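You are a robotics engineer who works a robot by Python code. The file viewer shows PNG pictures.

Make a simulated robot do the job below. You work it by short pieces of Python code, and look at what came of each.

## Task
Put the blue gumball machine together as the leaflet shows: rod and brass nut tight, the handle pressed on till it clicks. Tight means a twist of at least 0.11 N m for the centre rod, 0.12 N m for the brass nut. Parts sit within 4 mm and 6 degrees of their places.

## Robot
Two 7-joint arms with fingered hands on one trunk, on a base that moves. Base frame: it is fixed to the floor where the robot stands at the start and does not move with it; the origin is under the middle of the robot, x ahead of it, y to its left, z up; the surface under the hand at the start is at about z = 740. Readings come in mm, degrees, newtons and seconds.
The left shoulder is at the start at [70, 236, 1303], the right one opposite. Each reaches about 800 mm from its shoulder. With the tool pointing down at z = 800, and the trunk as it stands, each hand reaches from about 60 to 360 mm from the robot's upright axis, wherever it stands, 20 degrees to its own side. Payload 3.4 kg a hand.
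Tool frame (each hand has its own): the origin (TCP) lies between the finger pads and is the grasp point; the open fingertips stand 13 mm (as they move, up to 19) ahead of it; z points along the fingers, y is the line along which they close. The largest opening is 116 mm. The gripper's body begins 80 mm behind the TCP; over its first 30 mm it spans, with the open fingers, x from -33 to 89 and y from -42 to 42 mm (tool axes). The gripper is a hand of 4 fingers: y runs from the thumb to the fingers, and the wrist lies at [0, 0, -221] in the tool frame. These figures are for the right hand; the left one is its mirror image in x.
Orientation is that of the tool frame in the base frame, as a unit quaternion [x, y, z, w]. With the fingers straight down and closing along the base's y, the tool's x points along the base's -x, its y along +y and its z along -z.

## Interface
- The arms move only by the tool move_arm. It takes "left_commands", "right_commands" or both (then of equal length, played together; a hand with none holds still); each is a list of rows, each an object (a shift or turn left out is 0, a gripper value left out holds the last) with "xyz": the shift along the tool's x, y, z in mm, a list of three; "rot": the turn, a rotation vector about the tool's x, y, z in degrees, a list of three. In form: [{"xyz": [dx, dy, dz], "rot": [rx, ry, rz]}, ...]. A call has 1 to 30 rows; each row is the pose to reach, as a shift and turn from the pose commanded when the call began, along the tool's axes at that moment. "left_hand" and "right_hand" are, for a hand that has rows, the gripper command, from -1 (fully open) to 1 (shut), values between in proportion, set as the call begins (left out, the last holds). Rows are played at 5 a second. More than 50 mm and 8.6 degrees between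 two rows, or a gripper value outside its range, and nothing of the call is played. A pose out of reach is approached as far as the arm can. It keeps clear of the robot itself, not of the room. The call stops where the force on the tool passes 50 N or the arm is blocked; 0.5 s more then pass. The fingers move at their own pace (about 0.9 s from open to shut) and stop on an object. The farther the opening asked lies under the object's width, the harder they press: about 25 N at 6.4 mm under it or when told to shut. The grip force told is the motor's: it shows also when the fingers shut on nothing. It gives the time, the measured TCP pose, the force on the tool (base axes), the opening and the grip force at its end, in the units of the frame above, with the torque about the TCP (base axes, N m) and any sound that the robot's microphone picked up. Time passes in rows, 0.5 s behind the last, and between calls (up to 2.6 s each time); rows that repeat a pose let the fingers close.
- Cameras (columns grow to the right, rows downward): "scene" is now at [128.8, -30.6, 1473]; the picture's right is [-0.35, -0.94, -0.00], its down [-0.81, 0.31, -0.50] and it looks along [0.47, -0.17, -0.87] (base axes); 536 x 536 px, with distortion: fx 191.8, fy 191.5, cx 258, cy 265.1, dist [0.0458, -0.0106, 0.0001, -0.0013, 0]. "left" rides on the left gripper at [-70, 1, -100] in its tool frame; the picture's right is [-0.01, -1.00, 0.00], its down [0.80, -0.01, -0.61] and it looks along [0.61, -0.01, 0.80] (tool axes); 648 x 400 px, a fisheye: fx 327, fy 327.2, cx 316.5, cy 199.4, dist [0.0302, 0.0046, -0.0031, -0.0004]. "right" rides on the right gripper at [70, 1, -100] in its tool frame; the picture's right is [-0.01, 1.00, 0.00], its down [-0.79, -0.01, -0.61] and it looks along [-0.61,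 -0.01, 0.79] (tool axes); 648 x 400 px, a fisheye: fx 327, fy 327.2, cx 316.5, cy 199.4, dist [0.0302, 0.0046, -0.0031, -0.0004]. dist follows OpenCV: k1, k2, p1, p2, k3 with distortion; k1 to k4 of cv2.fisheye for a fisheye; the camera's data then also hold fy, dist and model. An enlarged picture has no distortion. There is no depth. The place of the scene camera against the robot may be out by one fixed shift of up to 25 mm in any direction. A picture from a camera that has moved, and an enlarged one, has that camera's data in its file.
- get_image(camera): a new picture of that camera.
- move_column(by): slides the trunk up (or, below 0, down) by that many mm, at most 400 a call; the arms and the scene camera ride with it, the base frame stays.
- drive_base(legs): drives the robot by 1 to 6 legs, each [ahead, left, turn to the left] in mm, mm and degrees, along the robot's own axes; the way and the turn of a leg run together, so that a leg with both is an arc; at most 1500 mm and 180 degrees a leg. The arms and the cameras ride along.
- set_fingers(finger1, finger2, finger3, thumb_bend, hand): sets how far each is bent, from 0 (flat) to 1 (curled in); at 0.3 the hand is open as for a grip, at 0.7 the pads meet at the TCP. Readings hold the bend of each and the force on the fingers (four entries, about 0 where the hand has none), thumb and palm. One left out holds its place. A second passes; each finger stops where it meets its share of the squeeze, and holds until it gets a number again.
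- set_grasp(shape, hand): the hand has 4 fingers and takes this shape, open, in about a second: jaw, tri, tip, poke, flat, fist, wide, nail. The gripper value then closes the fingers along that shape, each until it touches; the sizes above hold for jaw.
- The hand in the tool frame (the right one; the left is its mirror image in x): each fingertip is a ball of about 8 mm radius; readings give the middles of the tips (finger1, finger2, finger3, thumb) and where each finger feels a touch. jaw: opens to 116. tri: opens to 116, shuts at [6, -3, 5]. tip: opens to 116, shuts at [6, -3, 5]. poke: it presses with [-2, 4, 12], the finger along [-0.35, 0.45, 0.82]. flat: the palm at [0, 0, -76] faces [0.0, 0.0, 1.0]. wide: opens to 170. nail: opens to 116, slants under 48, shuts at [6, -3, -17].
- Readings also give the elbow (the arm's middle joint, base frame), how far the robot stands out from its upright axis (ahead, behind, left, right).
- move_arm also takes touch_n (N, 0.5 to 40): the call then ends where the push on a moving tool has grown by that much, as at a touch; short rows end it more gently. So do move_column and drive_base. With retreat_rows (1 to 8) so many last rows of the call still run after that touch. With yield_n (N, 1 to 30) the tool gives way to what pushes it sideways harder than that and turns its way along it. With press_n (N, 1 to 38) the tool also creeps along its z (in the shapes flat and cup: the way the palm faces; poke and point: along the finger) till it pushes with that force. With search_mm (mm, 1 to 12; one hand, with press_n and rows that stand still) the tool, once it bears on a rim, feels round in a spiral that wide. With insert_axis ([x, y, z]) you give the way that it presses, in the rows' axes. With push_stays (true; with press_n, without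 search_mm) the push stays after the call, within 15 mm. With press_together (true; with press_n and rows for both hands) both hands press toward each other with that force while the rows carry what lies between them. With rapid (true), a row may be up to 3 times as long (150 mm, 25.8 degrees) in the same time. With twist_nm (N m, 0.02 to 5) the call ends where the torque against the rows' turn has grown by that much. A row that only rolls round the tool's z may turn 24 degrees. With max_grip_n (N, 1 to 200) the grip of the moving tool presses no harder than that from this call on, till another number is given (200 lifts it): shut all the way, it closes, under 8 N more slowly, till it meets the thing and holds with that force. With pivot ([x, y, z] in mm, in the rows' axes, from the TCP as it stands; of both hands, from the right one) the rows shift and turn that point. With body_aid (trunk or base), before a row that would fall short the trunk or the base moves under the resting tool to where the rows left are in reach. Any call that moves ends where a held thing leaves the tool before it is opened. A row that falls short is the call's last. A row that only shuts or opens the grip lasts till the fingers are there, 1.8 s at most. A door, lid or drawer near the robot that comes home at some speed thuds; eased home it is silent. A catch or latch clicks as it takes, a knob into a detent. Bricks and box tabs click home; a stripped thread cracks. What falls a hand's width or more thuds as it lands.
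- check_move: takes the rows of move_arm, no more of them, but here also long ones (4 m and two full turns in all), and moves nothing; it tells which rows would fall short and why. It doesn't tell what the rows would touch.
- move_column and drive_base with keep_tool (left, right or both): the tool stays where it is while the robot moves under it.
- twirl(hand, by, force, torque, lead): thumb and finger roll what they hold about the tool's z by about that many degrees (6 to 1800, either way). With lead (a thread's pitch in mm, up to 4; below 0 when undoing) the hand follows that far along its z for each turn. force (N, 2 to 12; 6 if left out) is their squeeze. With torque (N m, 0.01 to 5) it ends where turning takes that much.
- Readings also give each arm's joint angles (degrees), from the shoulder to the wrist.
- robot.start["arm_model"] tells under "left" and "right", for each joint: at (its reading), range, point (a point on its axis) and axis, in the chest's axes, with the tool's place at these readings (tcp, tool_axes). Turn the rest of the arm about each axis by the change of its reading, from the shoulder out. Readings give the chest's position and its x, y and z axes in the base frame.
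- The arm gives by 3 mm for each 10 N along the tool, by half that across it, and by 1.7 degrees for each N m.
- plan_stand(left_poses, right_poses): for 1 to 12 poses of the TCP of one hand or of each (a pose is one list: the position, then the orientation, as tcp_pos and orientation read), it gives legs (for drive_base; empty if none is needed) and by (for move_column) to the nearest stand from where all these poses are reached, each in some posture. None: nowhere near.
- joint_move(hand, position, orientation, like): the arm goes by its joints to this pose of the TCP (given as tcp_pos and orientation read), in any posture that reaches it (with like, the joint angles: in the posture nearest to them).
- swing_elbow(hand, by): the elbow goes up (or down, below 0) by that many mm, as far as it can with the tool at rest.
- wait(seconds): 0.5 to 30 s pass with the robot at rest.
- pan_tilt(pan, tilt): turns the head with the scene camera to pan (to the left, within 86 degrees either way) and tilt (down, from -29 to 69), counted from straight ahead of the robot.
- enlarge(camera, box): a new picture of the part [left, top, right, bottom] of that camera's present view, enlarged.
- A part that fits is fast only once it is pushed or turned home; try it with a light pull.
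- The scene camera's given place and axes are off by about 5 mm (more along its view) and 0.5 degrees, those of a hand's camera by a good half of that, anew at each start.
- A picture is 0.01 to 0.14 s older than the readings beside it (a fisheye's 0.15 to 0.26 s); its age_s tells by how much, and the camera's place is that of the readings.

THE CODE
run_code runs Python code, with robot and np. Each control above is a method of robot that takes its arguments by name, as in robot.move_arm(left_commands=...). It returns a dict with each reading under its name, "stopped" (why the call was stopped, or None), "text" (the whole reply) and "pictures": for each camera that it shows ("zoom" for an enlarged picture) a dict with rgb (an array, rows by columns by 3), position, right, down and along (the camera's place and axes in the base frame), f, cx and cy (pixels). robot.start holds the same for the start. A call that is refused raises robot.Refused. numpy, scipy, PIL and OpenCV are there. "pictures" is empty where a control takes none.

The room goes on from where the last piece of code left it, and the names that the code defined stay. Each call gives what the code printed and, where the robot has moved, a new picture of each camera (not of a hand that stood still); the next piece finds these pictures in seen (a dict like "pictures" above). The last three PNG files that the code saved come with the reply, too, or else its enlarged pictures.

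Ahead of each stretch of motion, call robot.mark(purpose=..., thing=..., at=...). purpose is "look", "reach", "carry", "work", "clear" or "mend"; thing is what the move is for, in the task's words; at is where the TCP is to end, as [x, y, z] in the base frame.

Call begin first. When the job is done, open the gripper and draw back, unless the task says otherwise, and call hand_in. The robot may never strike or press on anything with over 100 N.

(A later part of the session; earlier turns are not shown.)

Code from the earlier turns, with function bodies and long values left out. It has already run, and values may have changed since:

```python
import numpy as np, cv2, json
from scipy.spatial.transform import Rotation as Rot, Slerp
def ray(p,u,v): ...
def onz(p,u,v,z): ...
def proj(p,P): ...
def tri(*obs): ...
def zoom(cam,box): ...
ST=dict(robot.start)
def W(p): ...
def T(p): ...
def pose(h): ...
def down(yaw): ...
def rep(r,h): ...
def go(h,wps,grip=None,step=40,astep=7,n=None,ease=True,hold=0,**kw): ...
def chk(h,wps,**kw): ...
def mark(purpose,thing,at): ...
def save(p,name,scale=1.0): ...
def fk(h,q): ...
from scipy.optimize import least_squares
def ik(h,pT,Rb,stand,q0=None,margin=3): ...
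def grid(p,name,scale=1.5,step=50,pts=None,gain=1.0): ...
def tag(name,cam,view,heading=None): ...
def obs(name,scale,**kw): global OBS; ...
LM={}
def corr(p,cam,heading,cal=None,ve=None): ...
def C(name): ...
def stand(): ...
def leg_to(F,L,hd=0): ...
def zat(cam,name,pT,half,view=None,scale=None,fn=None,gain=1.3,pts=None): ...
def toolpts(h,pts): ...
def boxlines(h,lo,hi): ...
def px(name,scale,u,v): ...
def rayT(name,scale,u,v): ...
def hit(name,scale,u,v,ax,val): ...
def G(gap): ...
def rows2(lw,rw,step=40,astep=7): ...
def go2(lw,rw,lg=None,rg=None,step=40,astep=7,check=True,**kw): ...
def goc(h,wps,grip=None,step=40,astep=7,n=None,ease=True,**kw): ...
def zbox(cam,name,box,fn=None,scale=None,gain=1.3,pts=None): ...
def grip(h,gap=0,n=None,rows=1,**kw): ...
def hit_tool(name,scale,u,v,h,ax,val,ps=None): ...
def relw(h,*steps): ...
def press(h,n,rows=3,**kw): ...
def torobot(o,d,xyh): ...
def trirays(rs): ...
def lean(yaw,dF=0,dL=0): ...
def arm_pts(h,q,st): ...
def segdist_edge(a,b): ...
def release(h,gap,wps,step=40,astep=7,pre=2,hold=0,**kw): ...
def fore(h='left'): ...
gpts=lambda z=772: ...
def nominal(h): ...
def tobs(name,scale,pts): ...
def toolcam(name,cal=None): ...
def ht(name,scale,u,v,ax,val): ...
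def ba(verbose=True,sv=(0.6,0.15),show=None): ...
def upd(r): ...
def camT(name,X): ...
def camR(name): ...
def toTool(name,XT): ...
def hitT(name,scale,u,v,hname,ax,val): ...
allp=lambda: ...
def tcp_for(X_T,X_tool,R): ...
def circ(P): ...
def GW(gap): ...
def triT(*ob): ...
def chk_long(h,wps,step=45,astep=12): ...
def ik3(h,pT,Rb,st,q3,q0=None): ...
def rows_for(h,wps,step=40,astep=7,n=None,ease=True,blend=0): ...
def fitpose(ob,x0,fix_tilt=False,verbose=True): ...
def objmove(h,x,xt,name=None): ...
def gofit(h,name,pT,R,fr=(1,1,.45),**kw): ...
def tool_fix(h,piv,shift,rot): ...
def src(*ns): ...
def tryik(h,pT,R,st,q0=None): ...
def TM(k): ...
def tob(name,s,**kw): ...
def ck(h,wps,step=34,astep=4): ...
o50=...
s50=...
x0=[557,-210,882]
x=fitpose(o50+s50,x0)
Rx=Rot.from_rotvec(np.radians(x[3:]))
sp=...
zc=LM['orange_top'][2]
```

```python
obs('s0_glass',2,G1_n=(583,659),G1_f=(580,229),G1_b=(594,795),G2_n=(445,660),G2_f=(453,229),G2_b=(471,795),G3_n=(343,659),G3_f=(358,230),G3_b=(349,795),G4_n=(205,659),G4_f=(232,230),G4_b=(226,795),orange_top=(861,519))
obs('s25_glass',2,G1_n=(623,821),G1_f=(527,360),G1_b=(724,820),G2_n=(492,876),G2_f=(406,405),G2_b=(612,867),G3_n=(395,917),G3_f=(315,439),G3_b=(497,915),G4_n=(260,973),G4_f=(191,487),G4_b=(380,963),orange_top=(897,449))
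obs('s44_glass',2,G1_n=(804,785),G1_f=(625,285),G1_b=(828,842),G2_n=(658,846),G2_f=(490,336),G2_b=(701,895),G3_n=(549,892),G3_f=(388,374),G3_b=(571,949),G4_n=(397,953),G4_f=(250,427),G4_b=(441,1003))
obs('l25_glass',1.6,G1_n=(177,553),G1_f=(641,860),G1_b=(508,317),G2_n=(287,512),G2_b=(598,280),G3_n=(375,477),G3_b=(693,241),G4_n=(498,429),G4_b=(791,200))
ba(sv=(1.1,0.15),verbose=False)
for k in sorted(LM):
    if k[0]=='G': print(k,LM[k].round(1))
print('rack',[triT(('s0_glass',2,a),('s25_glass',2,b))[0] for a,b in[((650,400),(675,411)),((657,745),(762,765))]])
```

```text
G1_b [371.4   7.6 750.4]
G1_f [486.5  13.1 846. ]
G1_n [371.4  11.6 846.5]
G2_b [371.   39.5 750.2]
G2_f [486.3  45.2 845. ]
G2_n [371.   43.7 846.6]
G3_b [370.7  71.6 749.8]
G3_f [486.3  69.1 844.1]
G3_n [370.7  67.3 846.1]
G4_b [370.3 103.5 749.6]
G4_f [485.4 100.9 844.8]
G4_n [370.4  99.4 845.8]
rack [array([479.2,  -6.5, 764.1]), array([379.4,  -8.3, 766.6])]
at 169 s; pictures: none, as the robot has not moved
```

```python
def tilt(yaw,about_y):
    return down(yaw)*Rot.from_euler('y',about_y,degrees=True)
# idle pair higher: left holds at x=-19 (idle +x), right at x=+19 (idle -x)
for nm,R_ in [('L',tilt(162.5,7)),('R',tilt(0,-7))]: print(nm,T(R_.apply([1,0,0])),T(R_.apply([0,0,1])))
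for yaw in(90,126.5,162.5,198.5):
    R_=tilt(yaw,7)
    for st in[(280,170,1401,0),(250,170,1401,0)]:
        print('wheel',yaw,end=' ');tryik('left',T(tcp_for([630.7,593.1,760.2],[-19,0,4],R_)),R_,st)
    print('  place',end=' ');tryik('left',T(tcp_for([557.6,-210.4,900],[-19,0,4],R_)),R_,(220,-200,1401,0))
R_=tilt(0,-7)
for st in[(280,170,1401,0),(250,170,1401,0)]:
    print('cap',end=' ');tryik('right',T(tcp_for([448.1,-64.8,752],[19,0,4],R_)),R_,st)
print('  place',end=' ');tryik('right',T(tcp_for([557.6,-210.4,900],[19,0,4],R_)),R_,(220,-200,1401,0))
```

```text
L [ 0.95 -0.3   0.12] [ 0.12 -0.04 -0.99]
R [-0.99  0.   -0.12] [ 0.12 -0.   -0.99]
wheel 90 [280, 170, 1401, 0] err 0.0 q [21.0, 48.0, -65.0, 55.0, -100.0, 42.0, -2.0] elbow [433.0, 595.0, 1218.0] d 538.0
wheel 90 [250, 170, 1401, 0] err 0.0 q [25.0, 42.0, -60.0, 45.0, -101.0, 46.0, -8.0] elbow [422.0, 572.0, 1207.0] d 555.0
  place [220, -200, 1401, 0] err 0.0 q [40.0, 15.0, -85.0, 88.0, -136.0, 74.0, 75.0] elbow [465.0, 80.0, 1195.0] d 454.0
wheel 126.5 [280, 170, 1401, 0] err 0.0 q [21.0, 49.0, -65.0, 57.0, -103.0, 37.0, 37.0] elbow [429.0, 598.0, 1220.0] d 535.0
wheel 126.5 [250, 170, 1401, 0] err 0.0 q [24.0, 43.0, -60.0, 48.0, -103.0, 41.0, 31.0] elbow [418.0, 576.0, 1208.0] d 551.0
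  place [220, -200, 1401, 0] err 0.0 q [34.0, 14.0, -78.0, 89.0, -146.0, 78.0, 109.0] elbow [443.0, 77.0, 1178.0] d 452.0
wheel 162.5 [280, 170, 1401, 0] err 0.0 q [21.0, 50.0, -66.0, 58.0, -110.0, 34.0, 80.0] elbow [428.0, 600.0, 1221.0] d 532.0
wheel 162.5 [250, 170, 1401, 0] err 0.0 q [23.0, 44.0, -62.0, 50.0, -109.0, 38.0, 73.0] elbow [415.0, 579.0, 1210.0] d 548.0
  place [220, -200, 1401, 0] err 0.0 q [26.0, 11.0, -70.0, 89.0, -157.0, 84.0, 140.0] elbow [418.0, 65.0, 1161.0] d 452.0
wheel 198.5 [280, 170, 1401, 0] err 0.0 q [18.0, 49.0, -62.0, 59.0, -121.0, 37.0, 122.0] elbow [423.0, 598.0, 1217.0] d 530.0
wheel 198.5 [250, 170, 1401, 0] err 0.0 q [22.0, 44.0, -60.0, 51.0, -118.0, 39.0, 116.0] elbow [413.0, 578.0, 1207.0] d 546.0
  place [220, -200, 1401, 0] err 7.4 q [22.0, 9.0, -64.0, 87.0, -161.0, 89.0, 169.0] elbow [404.0, 53.0, 1152.0] d 457.0
cap [280, 170, 1401, 0] err 0.0 q [21.0, 50.0, -101.0, 95.0, 8.0, -44.0, 2.0] elbow [413.0, -255.0, 1215.0] d 433.0
cap [250, 170, 1401, 0] err 0.0 q [24.0, 49.0, -100.0, 93.0, 13.0, -43.0, -3.0] elbow [394.0, -251.0, 1215.0] d 441.0
  place [220, -200, 1401, 0] err 0.0 q [44.0, 19.0, -90.0, 92.0, 38.0, -77.0, -9.0] elbow [473.0, -494.0, 1208.0] d 441.0
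at 169 s; pictures: none, as the robot has not moved
```

```python
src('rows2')
RW=tilt(126.5,7);RC=tilt(0,-7)
p0,R0=pose('left');pt=T(p0)
lw=[(W(pt+[-6,0,28]),R0),(W([482,-170,950]),R0),(W([475,-20,955]),lean(105,-6,0)),(W([479,147,935]),RW)]
rw=[(W([364,-488,940]),RC)]
mark('clear','grey tray',lw[-1][0])
lr=[{'xyz':[0,0,0]}]*2+rows_for('left',lw,40,7)
rr=rows_for('right',rw,n=len(lr))
c=robot.check_move(left_commands=lr,right_commands=rr);print(len(lr),len(rr),c['text'][:300])
```

```text
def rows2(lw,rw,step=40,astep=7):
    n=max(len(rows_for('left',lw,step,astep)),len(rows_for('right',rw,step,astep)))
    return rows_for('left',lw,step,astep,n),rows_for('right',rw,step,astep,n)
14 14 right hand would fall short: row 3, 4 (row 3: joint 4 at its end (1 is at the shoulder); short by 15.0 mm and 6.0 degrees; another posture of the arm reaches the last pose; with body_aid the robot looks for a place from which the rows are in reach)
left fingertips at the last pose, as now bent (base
at 169 s; pictures: scene
```

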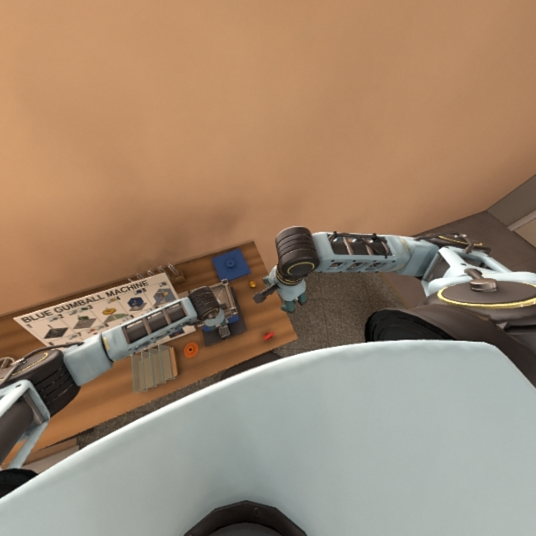

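```python
rw=[(W([420,-435,1000]),lean(-40,-3,0)),(W([370,-488,940]),RC)]
rr=rows_for('right',rw,n=len(lr))
c=robot.check_move(left_commands=lr,right_commands=rr);print(len(lr),len(rr),c['text'][:300])
if 'short' not in c['text']:
    r=upd(robot.move_arm(left_commands=lr,right_commands=rr,left_hand=G(42),right_hand=GW(40)));rep(r,'left');rep(r,'right')
    zat('scene','s51_box',(550,-215,860),36,fn='/tmp/a.png')
```

```text
14 14 every row is in reach
left fingertips at the last pose, as now bent (base frame): [[485.0, -24.0, 927.0], [495.0, -60.0, 931.0], [511.0, -56.0, 933.0], [503.0, -20.0, 927.0]]
right fingertips at the last pose, as now bent (base frame): [[161.0, -556.0, 934.0], [196.0, -570.0, 939.0], [176.0, -622.0,
[left] t=174.3 stop=None T=[480.47 144.93 933.  ] yaw=126.3 zax=[0.068, -0.095, -0.993] F=[-0.24  0.34 -0.4 ] tq=[ 0.03  0.   -0.03] gap=42.6 gf=0.1 ff=[0.0, 0.1, 0.0, 0.0, 0.1, 0.0] q=[30.9, 84.6, -76.1, 106.8, -108.0, 43.1, 63.7]
    left joints allow a turn about the tool's z of: [230.0, -110.0] | right joints allow a turn about the tool's z of: [270.0, -170.0] | stops so far: 1
[right] t=174.3 stop=None T=[ 371.13 -488.02  939.3 ] yaw=0.2 zax=[0.124, 0.001, -0.992] F=[-0.67 -0.48  0.  ] tq=[-0.01 -0.    0.03] gap=40.8 gf=0.1 ff=[0.0, 0.0, 0.0, 0.0, 0.0, 0.0] q=[20.8, 73.5, -83.4, 135.6, 22.4, -64.3, -12.5]
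    left joints allow a turn about the tool's z of: [230.0, -110.0] | right joints allow a turn about the tool's z of: [270.0, -170.0] | stops so far: 1
at 174 s; pictures: scene, right, left, a.png
```

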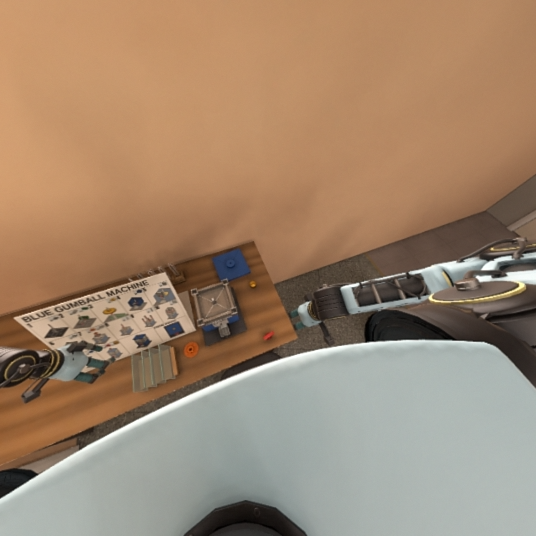

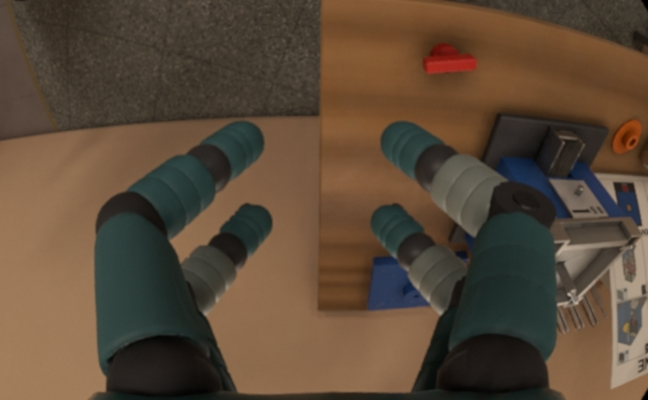

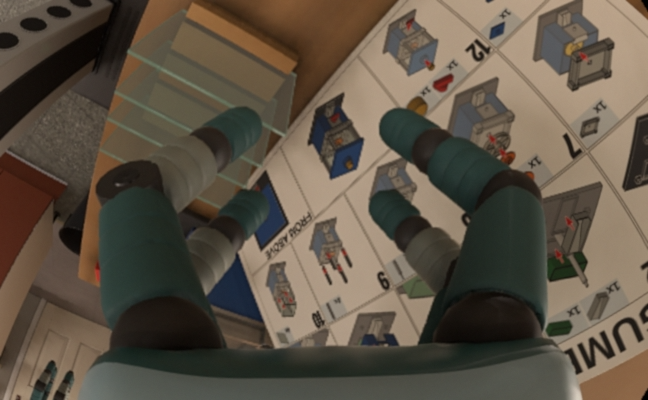

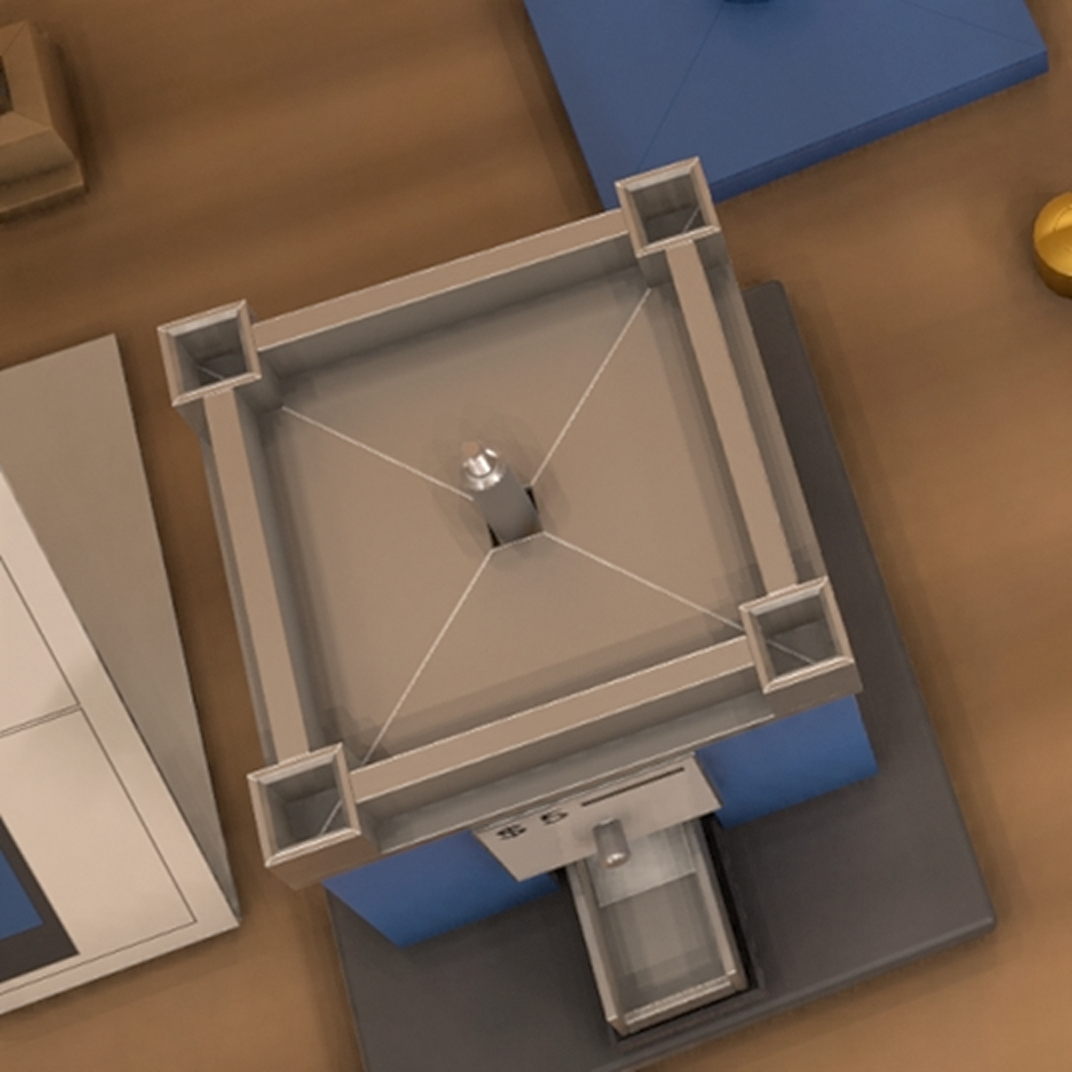

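```python
obs('s51_box',2,tip=(470,450),pl_nr=(996,926),pl_fr=(778,280),lid_nr=(1047,51),SFL_fl=(157,327),SFL_fr=(245,299),SFL_nr=(261,377),SFL_nl=(173,406),SFR_fl=(615,183),SFR_fr=(698,156),SFR_nr=(720,231),SFR_nl=(637,258),SNR_fl=(739,606),SNR_fr=(826,577),SNR_nr=(855,663),SNR_nl=(765,693),SNL_fl=(247,774),SNL_fr=(340,743),SNL_nr=(361,835),SNL_nl=(267,868))
zbox('right','r51_handle',[410,20,490,100],fn='/tmp/c.png')
zbox('right','r51_box',[500,130,648,278])
mark('reach','spoked wheel and orange cap',W([630,580,765]))
r=upd(robot.drive_base(legs=[leg_to(268,170,0)]));print(r['stopped'],stand(),T(pose('left')[0]),T(pose('right')[0]))
XW=np.array([630.7,593.1,760.4]);XC=np.array([448.1,-64.8,752.2])
pw=tcp_for(XW+[0,0,30],[-19,0,4.5],RW);pc=tcp_for(XC+[0,0,30],[19,0,4.5],RC)
r=go2([(pw+[0,0,40],RW),(pw,RW)],[(pc+[0,0,40],RC),(pc,RC)],step=32)
zbox('left','l52_w',[200,0,440,240],fn='/tmp/a.png')
zbox('right','r52_c',[200,0,440,240],fn='/tmp/b.png')
```

```text
None [ 267.49  161.82 1401.7     0.  ] [593.24 561.55 932.9 ] [490.06 -72.65 938.8 ]
[left] t=179.6 stop=None T=[639.84 579.4  796.8 ] yaw=126.4 zax=[0.071, -0.098, -0.993] F=[ 0.49  0.4  -0.1 ] tq=[-0.01 -0.01  0.01] gap=42.6 gf=0.0 ff=[0.0, 0.0, 0.0, 0.0, 0.1, 0.1] q=[28.1, 55.9, -75.6, 64.0, -98.3, 36.8, 40.9]
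    left joints allow a turn about the tool's z of: [210.0, -130.0] | right joints allow a turn about the tool's z of: [270.0, -200.0] | stops so far: 1
[right] t=179.6 stop=None T=[465.69 -65.19 788.8 ] yaw=0.1 zax=[0.119, 0.002, -0.993] F=[ 0.3  -0.21 -0.2 ] tq=[-0.02  0.02 -0.04] gap=40.8 gf=0.0 ff=[0.0, 0.0, 0.0, 0.0, 0.1, 0.0] q=[12.0, 53.7, -87.0, 102.6, 9.8, -49.5, -8.1]
    left joints allow a turn about the tool's z of: [210.0, -130.0] | right joints allow a turn about the tool's z of: [270.0, -200.0] | stops so far: 1
at 180 s; pictures: scene, right, left, c.png, a.png, b.png
```

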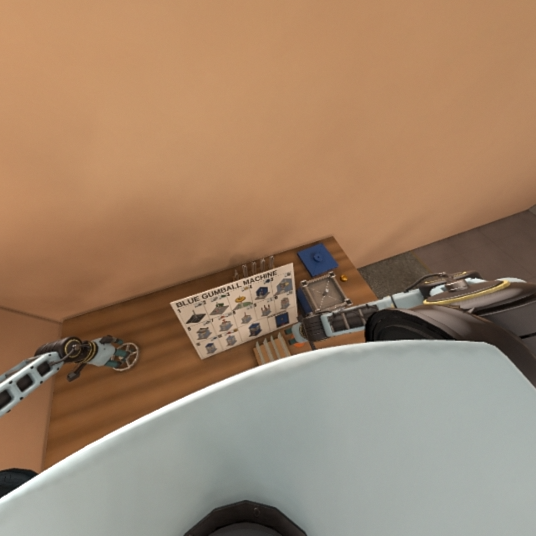

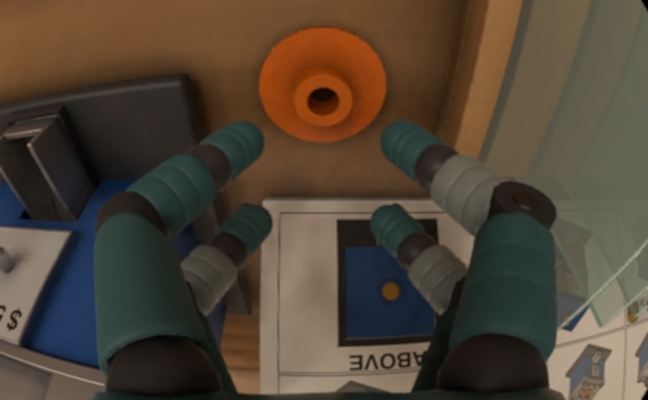

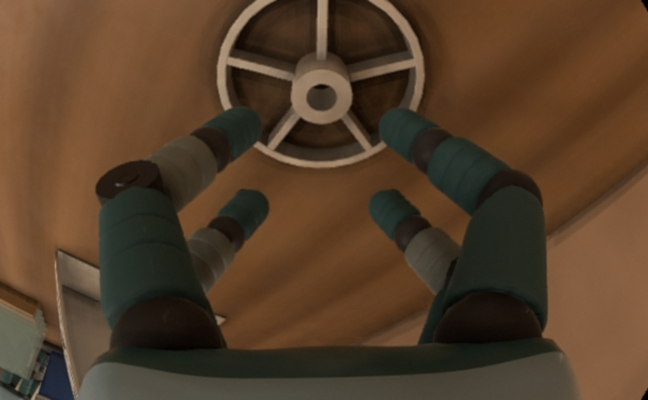

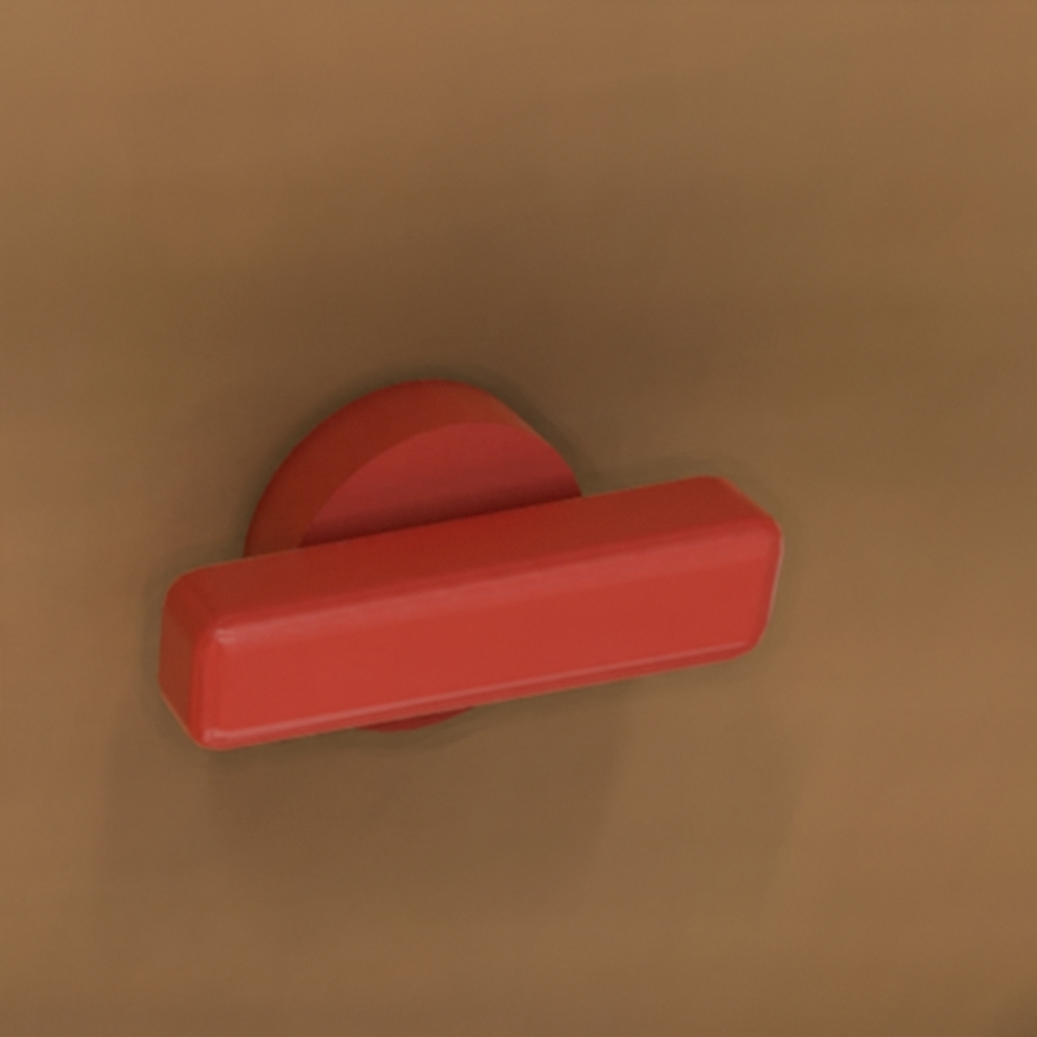

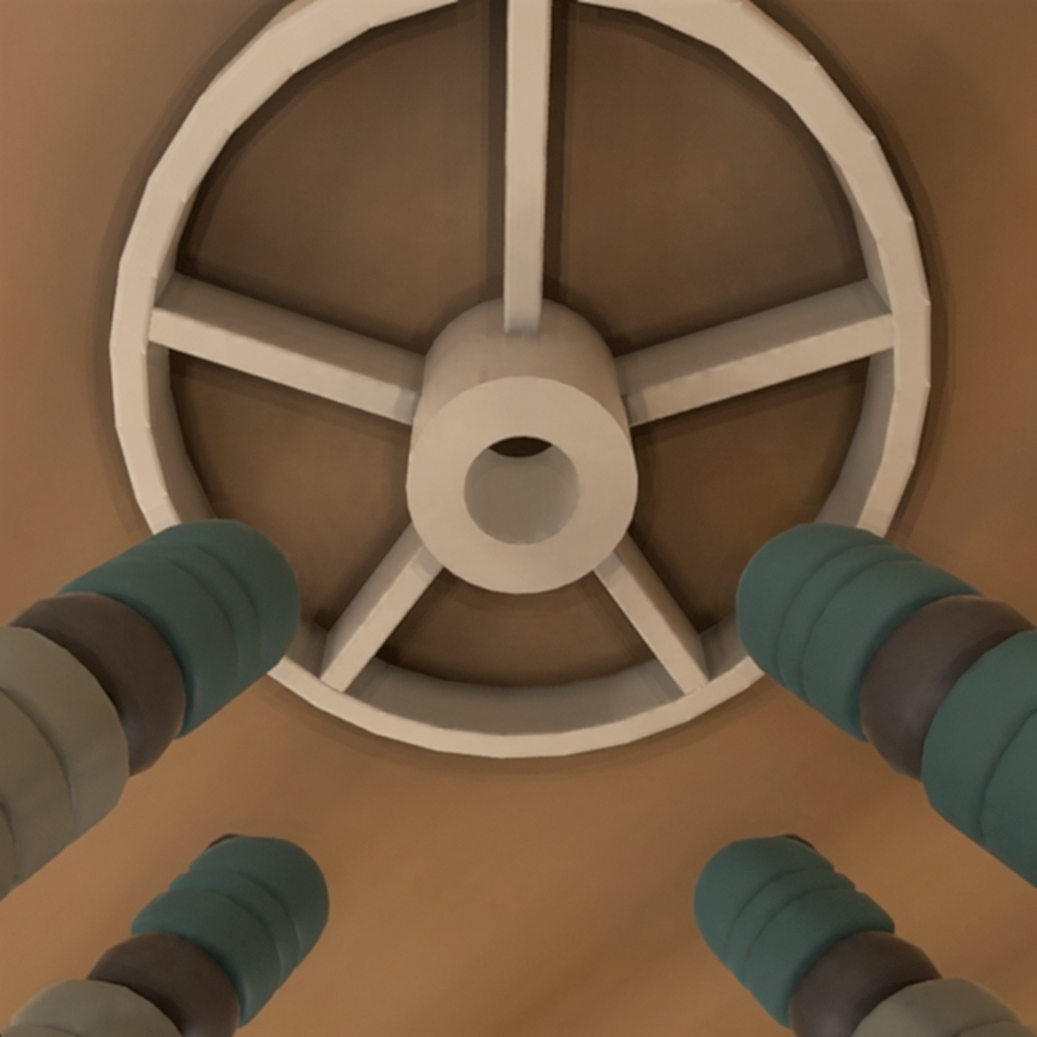

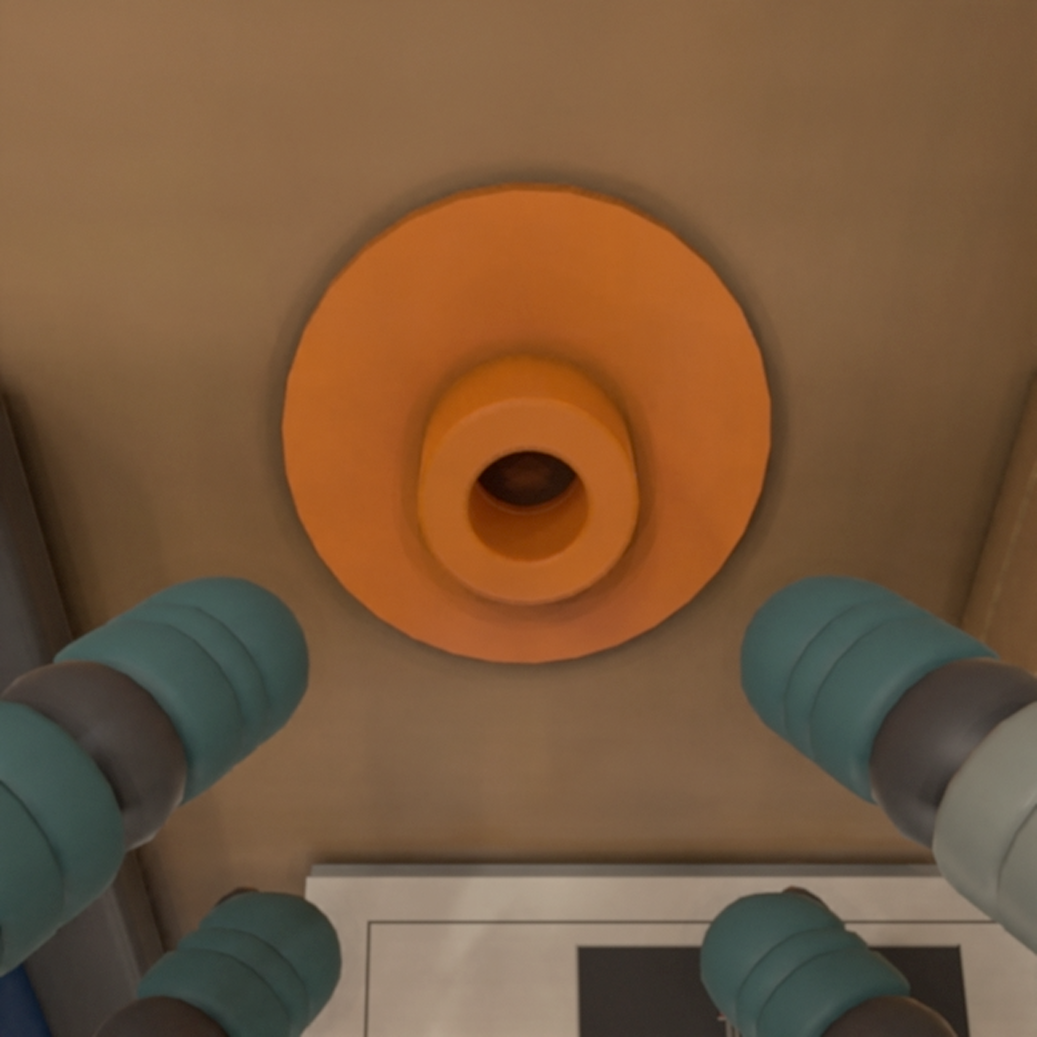

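```python
obs('l52_w',1.6,w_top=(521,490))
obs('r52_c',1.6,orange_top=(528,505))
ba(sv=(1.1,0.15),verbose=False)
print(LM['w_top'],LM['orange_top'])
for n,k,h in(('l52_w','w_top','left'),('r52_c','orange_top','right')):
    print(h,'hub top in tool',toTool(n,LM[k]).round(1),'fit',camT(n,[0,0,0]).round(1),'read',T(pose(h)[0]).round(1))
# fingertip balls as seen
print('L tips',[ht('l52_w',1.6,*uv,2,5).round(1) for uv in[(222,596),(815,600),(268,895),(755,895)]],ST['left_fingertips'])
print('R tips',[ht('r52_c',1.6,*uv,2,5).round(1) for uv in[(225,660),(826,660),(279,955),(764,955)]],ST['right_fingertips'])
print('wheel hub',circ([hit('l52_w',1.6,*uv,2,LM['w_top'][2]) for uv in[(407,490),(521,377),(637,485),(522,593)]]))
print('cap hub',circ([hit('r52_c',1.6,*uv,2,LM['orange_top'][2]) for uv in[(420,503),(528,397),(636,500),(528,602)]]))
# height of hub foot / spokes from near side of the hub
for n,uv,k,rr_ in(('l52_w',(522,333),'w_top',13),('r52_c',(528,357),'orange_top',12),('r52_c',(528,190),'orange_top',28)):
    zs=np.arange(738,760,.1);d=[np.linalg.norm(hit(n,1.6,*uv,2,z)[:2]-LM[k][:2]) for z in zs];print(n,zs[np.argmin(np.abs(np.array(d)-rr_))].round(1))
```

```text
[630.63 593.4  763.59] [448.02 -64.34 754.85]
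left hub top in tool [-20.4  -0.7  32. ] fit [639.8 579.9 797.8] read [639.8 579.4 796.8]
right hub top in tool [23.6  0.8 31.8] fit [467.6 -65.  789.3] read [465.7 -65.2 788.8]
L tips [array([-19.7,  28.4,   5. ]), array([-19.2, -28.5,   5. ]), array([16.8, 28.3,  5. ]), array([ 17. , -27.5,   5. ])] [[-19.1, 29.2, 5.1], [19.5, 28.7, 5.3], [18.7, -29.2, 5.2], [-18.1, -29.5, 5.1]]
R tips [array([ 18.8, -28.1,   5. ]), array([18.6, 28.4,  5. ]), array([-18. , -27.3,   5. ]), array([-18.3,  27.4,   5. ])] [[18.9, 28.2, 4.1], [-18.5, 28.3, 3.9], [-18.8, -28.3, 4.9], [19.3, -27.4, 3.7]]
wheel hub (array([630.85, 593.25]), np.float64(13.046604799333636), np.float64(0.008150034956129204))
cap hub (array([448.1 , -64.29]), np.float64(11.902781800958575), np.float64(0.10902071428890814))
l52_w 751.7
r52_c 744.5
r52_c 743.5
at 180 s; pictures: none, as the robot has not moved
```

```python
def fitwp(h,name,X_T,X_tool,fr=(1,1,.4)):
    d=np.array(X_T,float)-camT(name,X_tool);p,R=pose(h);print(h,'d',d.round(1))
    return [(p+W(d*fr),R),(p+W(d),R)]
lw=fitwp('left','l52_w',[630.75,593.3,759.3],[-19.3,0,4.5]);rw=fitwp('right','r52_c',[448.05,-64.3,751.6],[18.8,0,4.2])
r=go2(lw,rw,step=8,touch_n=5)
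r=upd(robot.move_arm(left_commands=[{'xyz':[0,0,0]}]*5,right_commands=[{'xyz':[0,0,0]}]*5,left_hand=1.0,right_hand=1.0,max_grip_n=12));rep(r,'left');rep(r,'right')
print(r['left_fingertips'],r['right_fingertips'])
zbox('left','l53_w',[200,20,440,260],fn='/tmp/a.png')
zbox('right','r53_c',[200,20,440,260],fn='/tmp/b.png')
```

```text
left d [  2.   -1.6 -31.7]
right d [ -1.4   0.7 -31.3]
[left] t=181.6 stop=None T=[642.51 577.22 765.4 ] yaw=126.4 zax=[0.073, -0.1, -0.992] F=[-0.47 -0.18  0.2 ] tq=[ 0.01  0.01 -0.01] gap=42.6 gf=0.1 ff=[0.1, 0.0, 0.0, 0.0, 0.1, 0.1] q=[27.2, 48.0, -74.4, 52.0, -94.5, 35.4, 33.2]
    left joints allow a turn about the tool's z of: [200.0, -140.0] | right joints allow a turn about the tool's z of: [270.0, -210.0] | stops so far: 1
[right] t=181.6 stop=None T=[463.85 -63.22 758.5 ] yaw=0.1 zax=[0.119, 0.002, -0.993] F=[-0.41 -0.05 -0.4 ] tq=[ 0.   -0.01  0.01] gap=40.8 gf=0.0 ff=[0.1, 0.1, 0.0, 0.0, 0.0, 0.0] q=[10.9, 48.9, -87.1, 94.3, 8.4, -45.9, -7.7]
    left joints allow a turn about the tool's z of: [200.0, -140.0] | right joints allow a turn about the tool's z of: [270.0, -210.0] | stops so far: 1
[left] t=185.5 stop=None T=[642.46 577.63 765.3 ] yaw=126.4 zax=[0.071, -0.098, -0.993] F=[ 0.59 -0.41 -0.3 ] tq=[0.   0.   0.01] gap=12.5 gf=8.9 ff=[7.7, 0.0, 0.0, 0.0, 7.7, 0.0] q=[27.3, 48.0, -74.4, 51.9, -94.5, 35.3, 33.2]
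    left joints allow a turn about the tool's z of: [200.0, -140.0] | right joints allow a turn about the tool's z of: [270.0, -210.0] | stops so far: 1
[right] t=185.5 stop=None T=[463.69 -63.07 758.7 ] yaw=-0.1 zax=[0.12, 0.0, -0.993] F=[0.41 0.59 0.7 ] tq=[-0.05  0.07  0.01] gap=12.7 gf=5.2 ff=[2.3, 0.0, 0.0, 0.0, 4.1, 0.0] q=[10.9, 49.0, -87.1, 94.4, 8.5, -46.0, -7.8]
    left joints allow a turn about the tool's z of: [200.0, -140.0] | right joints allow a turn about the tool's z of: [270.0, -210.0] | stops so far: 1
[[-19.2, 19.8, 4.2], [18.8, 4.0, 4.1], [19.4, -7.4, 3.6], [-18.4, -15.7, 4.5]] [[18.4, 17.2, 2.5], [-19.3, 7.1, 5.8], [-19.4, -4.1, 6.1], [19.1, -19.1, 4.2]]
at 186 s; pictures: scene, right, left, a.png, b.png
```

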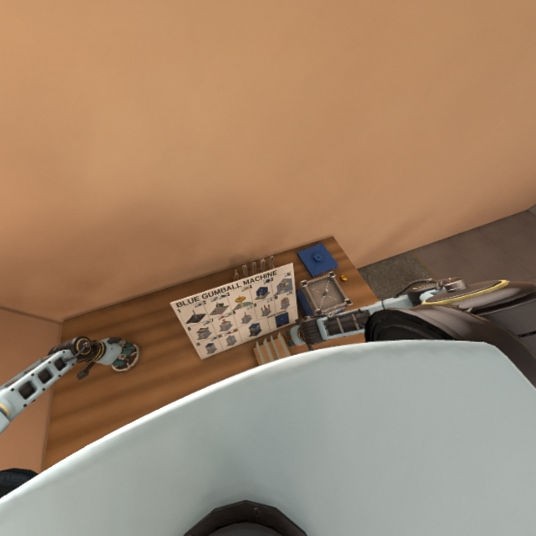

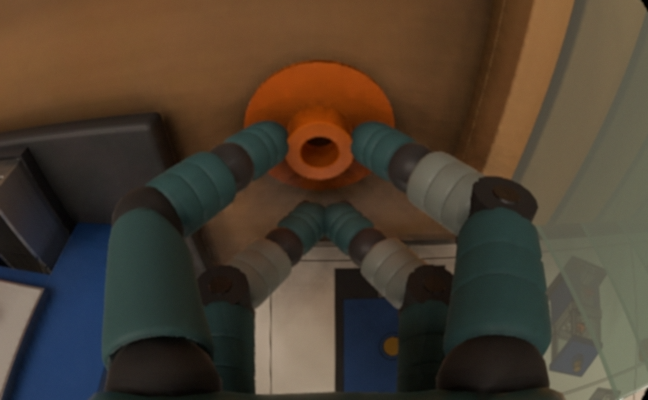

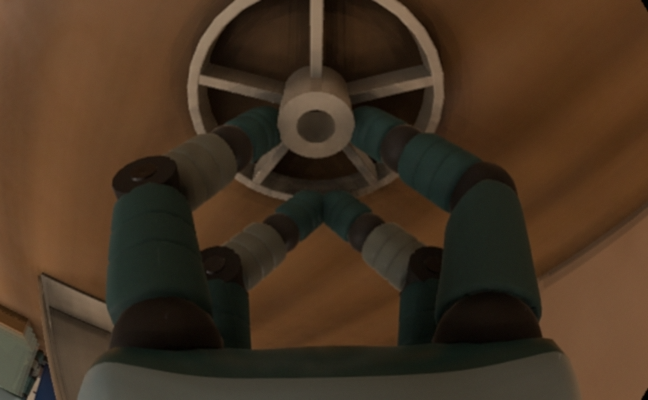

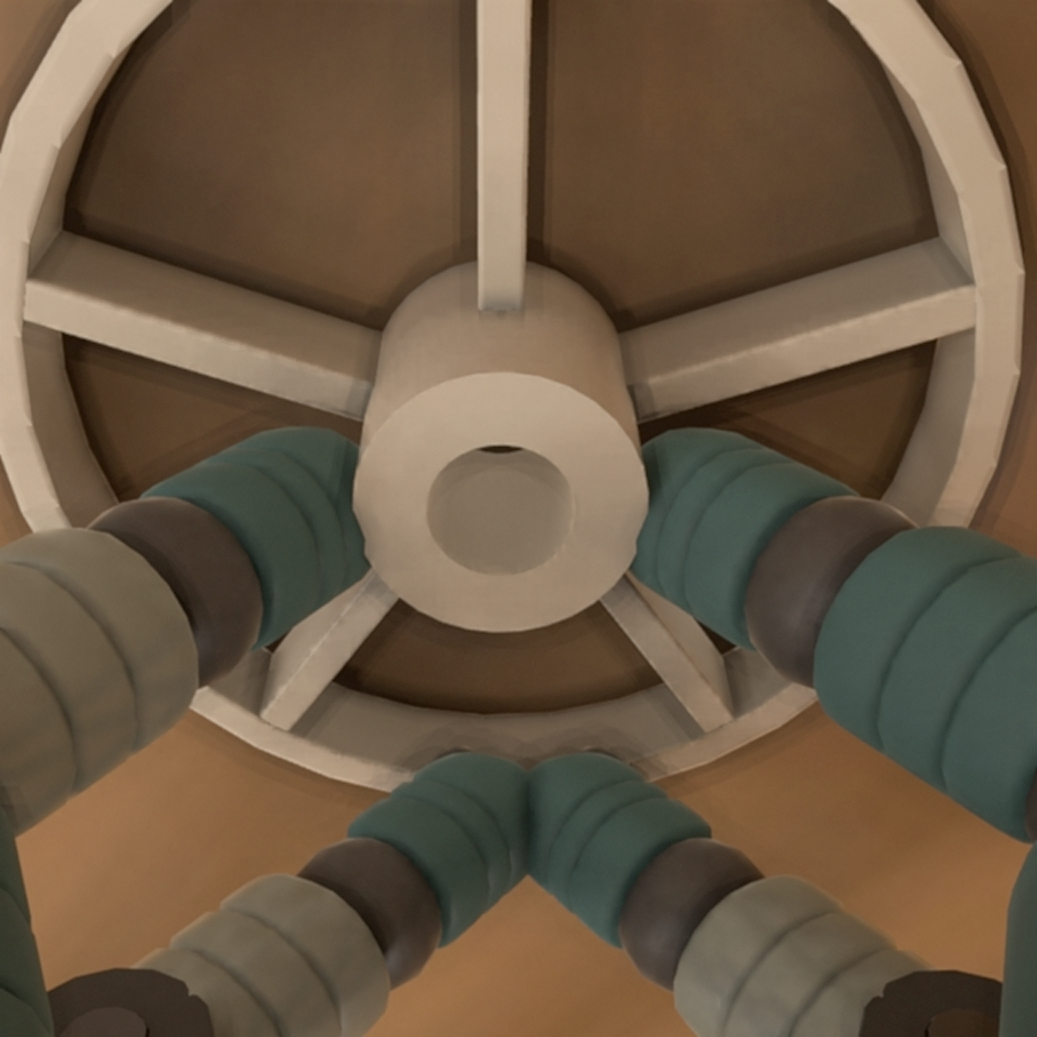

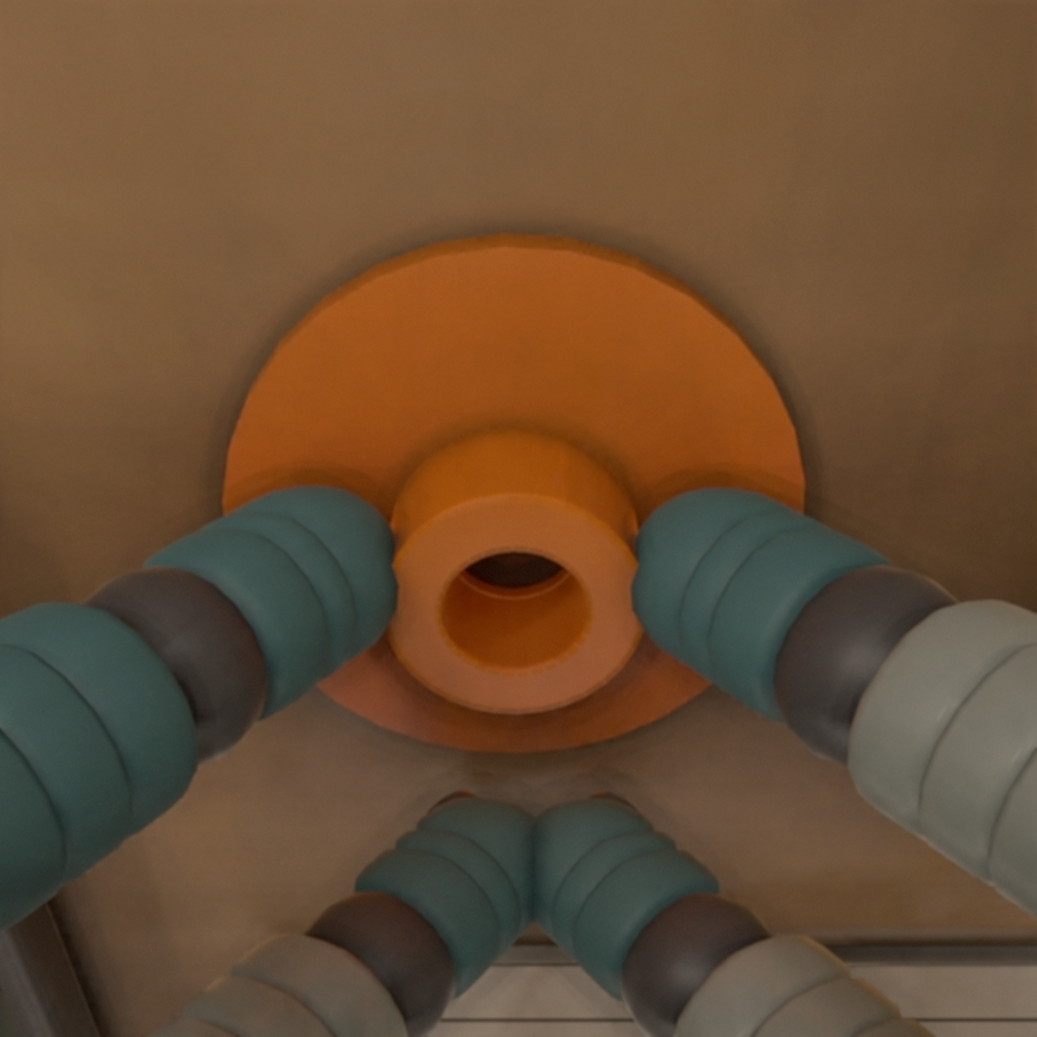

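```python
def fitcirc(name,s,uvs,r,x0,nrm=None):
    """centre (tool frame) of a circle of radius r with normal nrm (tool frame), from rim pixels"""
    cam=toolcam(name);rays=[ray(cam,*px('',s,*uv)) for uv in uvs];n=np.array(nrm,float);n/=np.linalg.norm(n)
    def f(c): return [np.linalg.norm(o+d*((c-o)@n)/(d@n)-c)-r for o,d in rays]
    s_=least_squares(f,x0);return s_.x.round(2),np.abs(s_.fun).max().round(2)
nR=pose('right')[1].inv().apply([0,0,1]);nL=pose('left')[1].inv().apply([0,0,1])
print('cap disc top',fitcirc('r53_c',1.6,[(222,497),(232,437),(300,313),(400,263),(515,247),(640,265),(730,315),(795,425),(804,485),(350,713),(515,751),(680,713)],28,[19,0,12],nR))
print('cap hub top',fitcirc('r53_c',1.6,[(515,493),(440,512),(590,512),(515,714),(430,683),(603,683)],11.95,[19,0,2],nR))
print('wheel hub top',fitcirc('l53_w',1.6,[(353,500),(500,372),(648,495),(500,632),(395,412),(605,412),(400,600),(600,600)],13.05,[-19,0,2],nL))
print('R tips',[ht('r53_c',1.6,*uv,2,4).round(1) for uv in[(315,568),(718,570)]])
r=upd(robot.get_image(camera='right'));print(r['text'][:600])
```

```text
cap disc top (array([18.14, -0.9 , 12.05]), np.float64(0.65))
cap hub top (array([16.59, -0.82,  1.05]), np.float64(0.34))
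wheel hub top (array([-21.6 ,   1.81,  -1.47]), np.float64(0.1))
R tips [array([ 19.4, -19. ,   4. ]), array([19. , 17.5,  4. ])]
taken
at 186 s; pictures: none, as the robot has not moved
```

```python
mark('carry','spoked wheel and orange cap',W([560,-225,890]))
r=go2(relw('left',([0,0,40],0)),relw('right',([0,0,40],0)),step=12)
print(r['left_fingertips'],r['right_fingertips'])
zbox('left','l54_w',[200,20,440,260],fn='/tmp/a.png')
zbox('right','r54_c',[200,20,440,260],fn='/tmp/b.png')
```

```text
[left] t=187.1 stop=None T=[643.61 576.9  805.5 ] yaw=126.3 zax=[0.071, -0.098, -0.993] F=[-0.57  0.1   1.  ] tq=[-0.02 -0.01  0.01] gap=12.5 gf=9.1 ff=[7.6, 0.0, 0.1, 0.0, 7.7, 0.1] q=[28.7, 56.9, -75.6, 66.4, -99.7, 37.7, 43.0]
    left joints allow a turn about the tool's z of: [210.0, -130.0] | right joints allow a turn about the tool's z of: [270.0, -200.0] | stops so far: 1
[right] t=187.1 stop=None T=[465.65 -61.77 797.5 ] yaw=0.1 zax=[0.119, 0.002, -0.993] F=[-0.97 -0.81  0.  ] tq=[0. 0. 0.] gap=12.4 gf=5.4 ff=[3.2, 0.0, 0.1, 0.0, 3.2, 0.1] q=[11.6, 54.5, -86.4, 105.1, 9.7, -51.2, -8.2]
    left joints allow a turn about the tool's z of: [210.0, -130.0] | right joints allow a turn about the tool's z of: [270.0, -200.0] | stops so far: 1
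[[-19.2, 19.8, 4.2], [18.8, 4.0, 4.1], [19.4, -7.4, 3.6], [-18.4, -15.7, 4.5]] [[18.9, 16.2, 3.8], [-19.3, 7.1, 5.8], [-19.4, -4.1, 6.1], [18.4, -18.4, 3.0]]
at 187 s; pictures: scene, right, left, a.png, b.png
```

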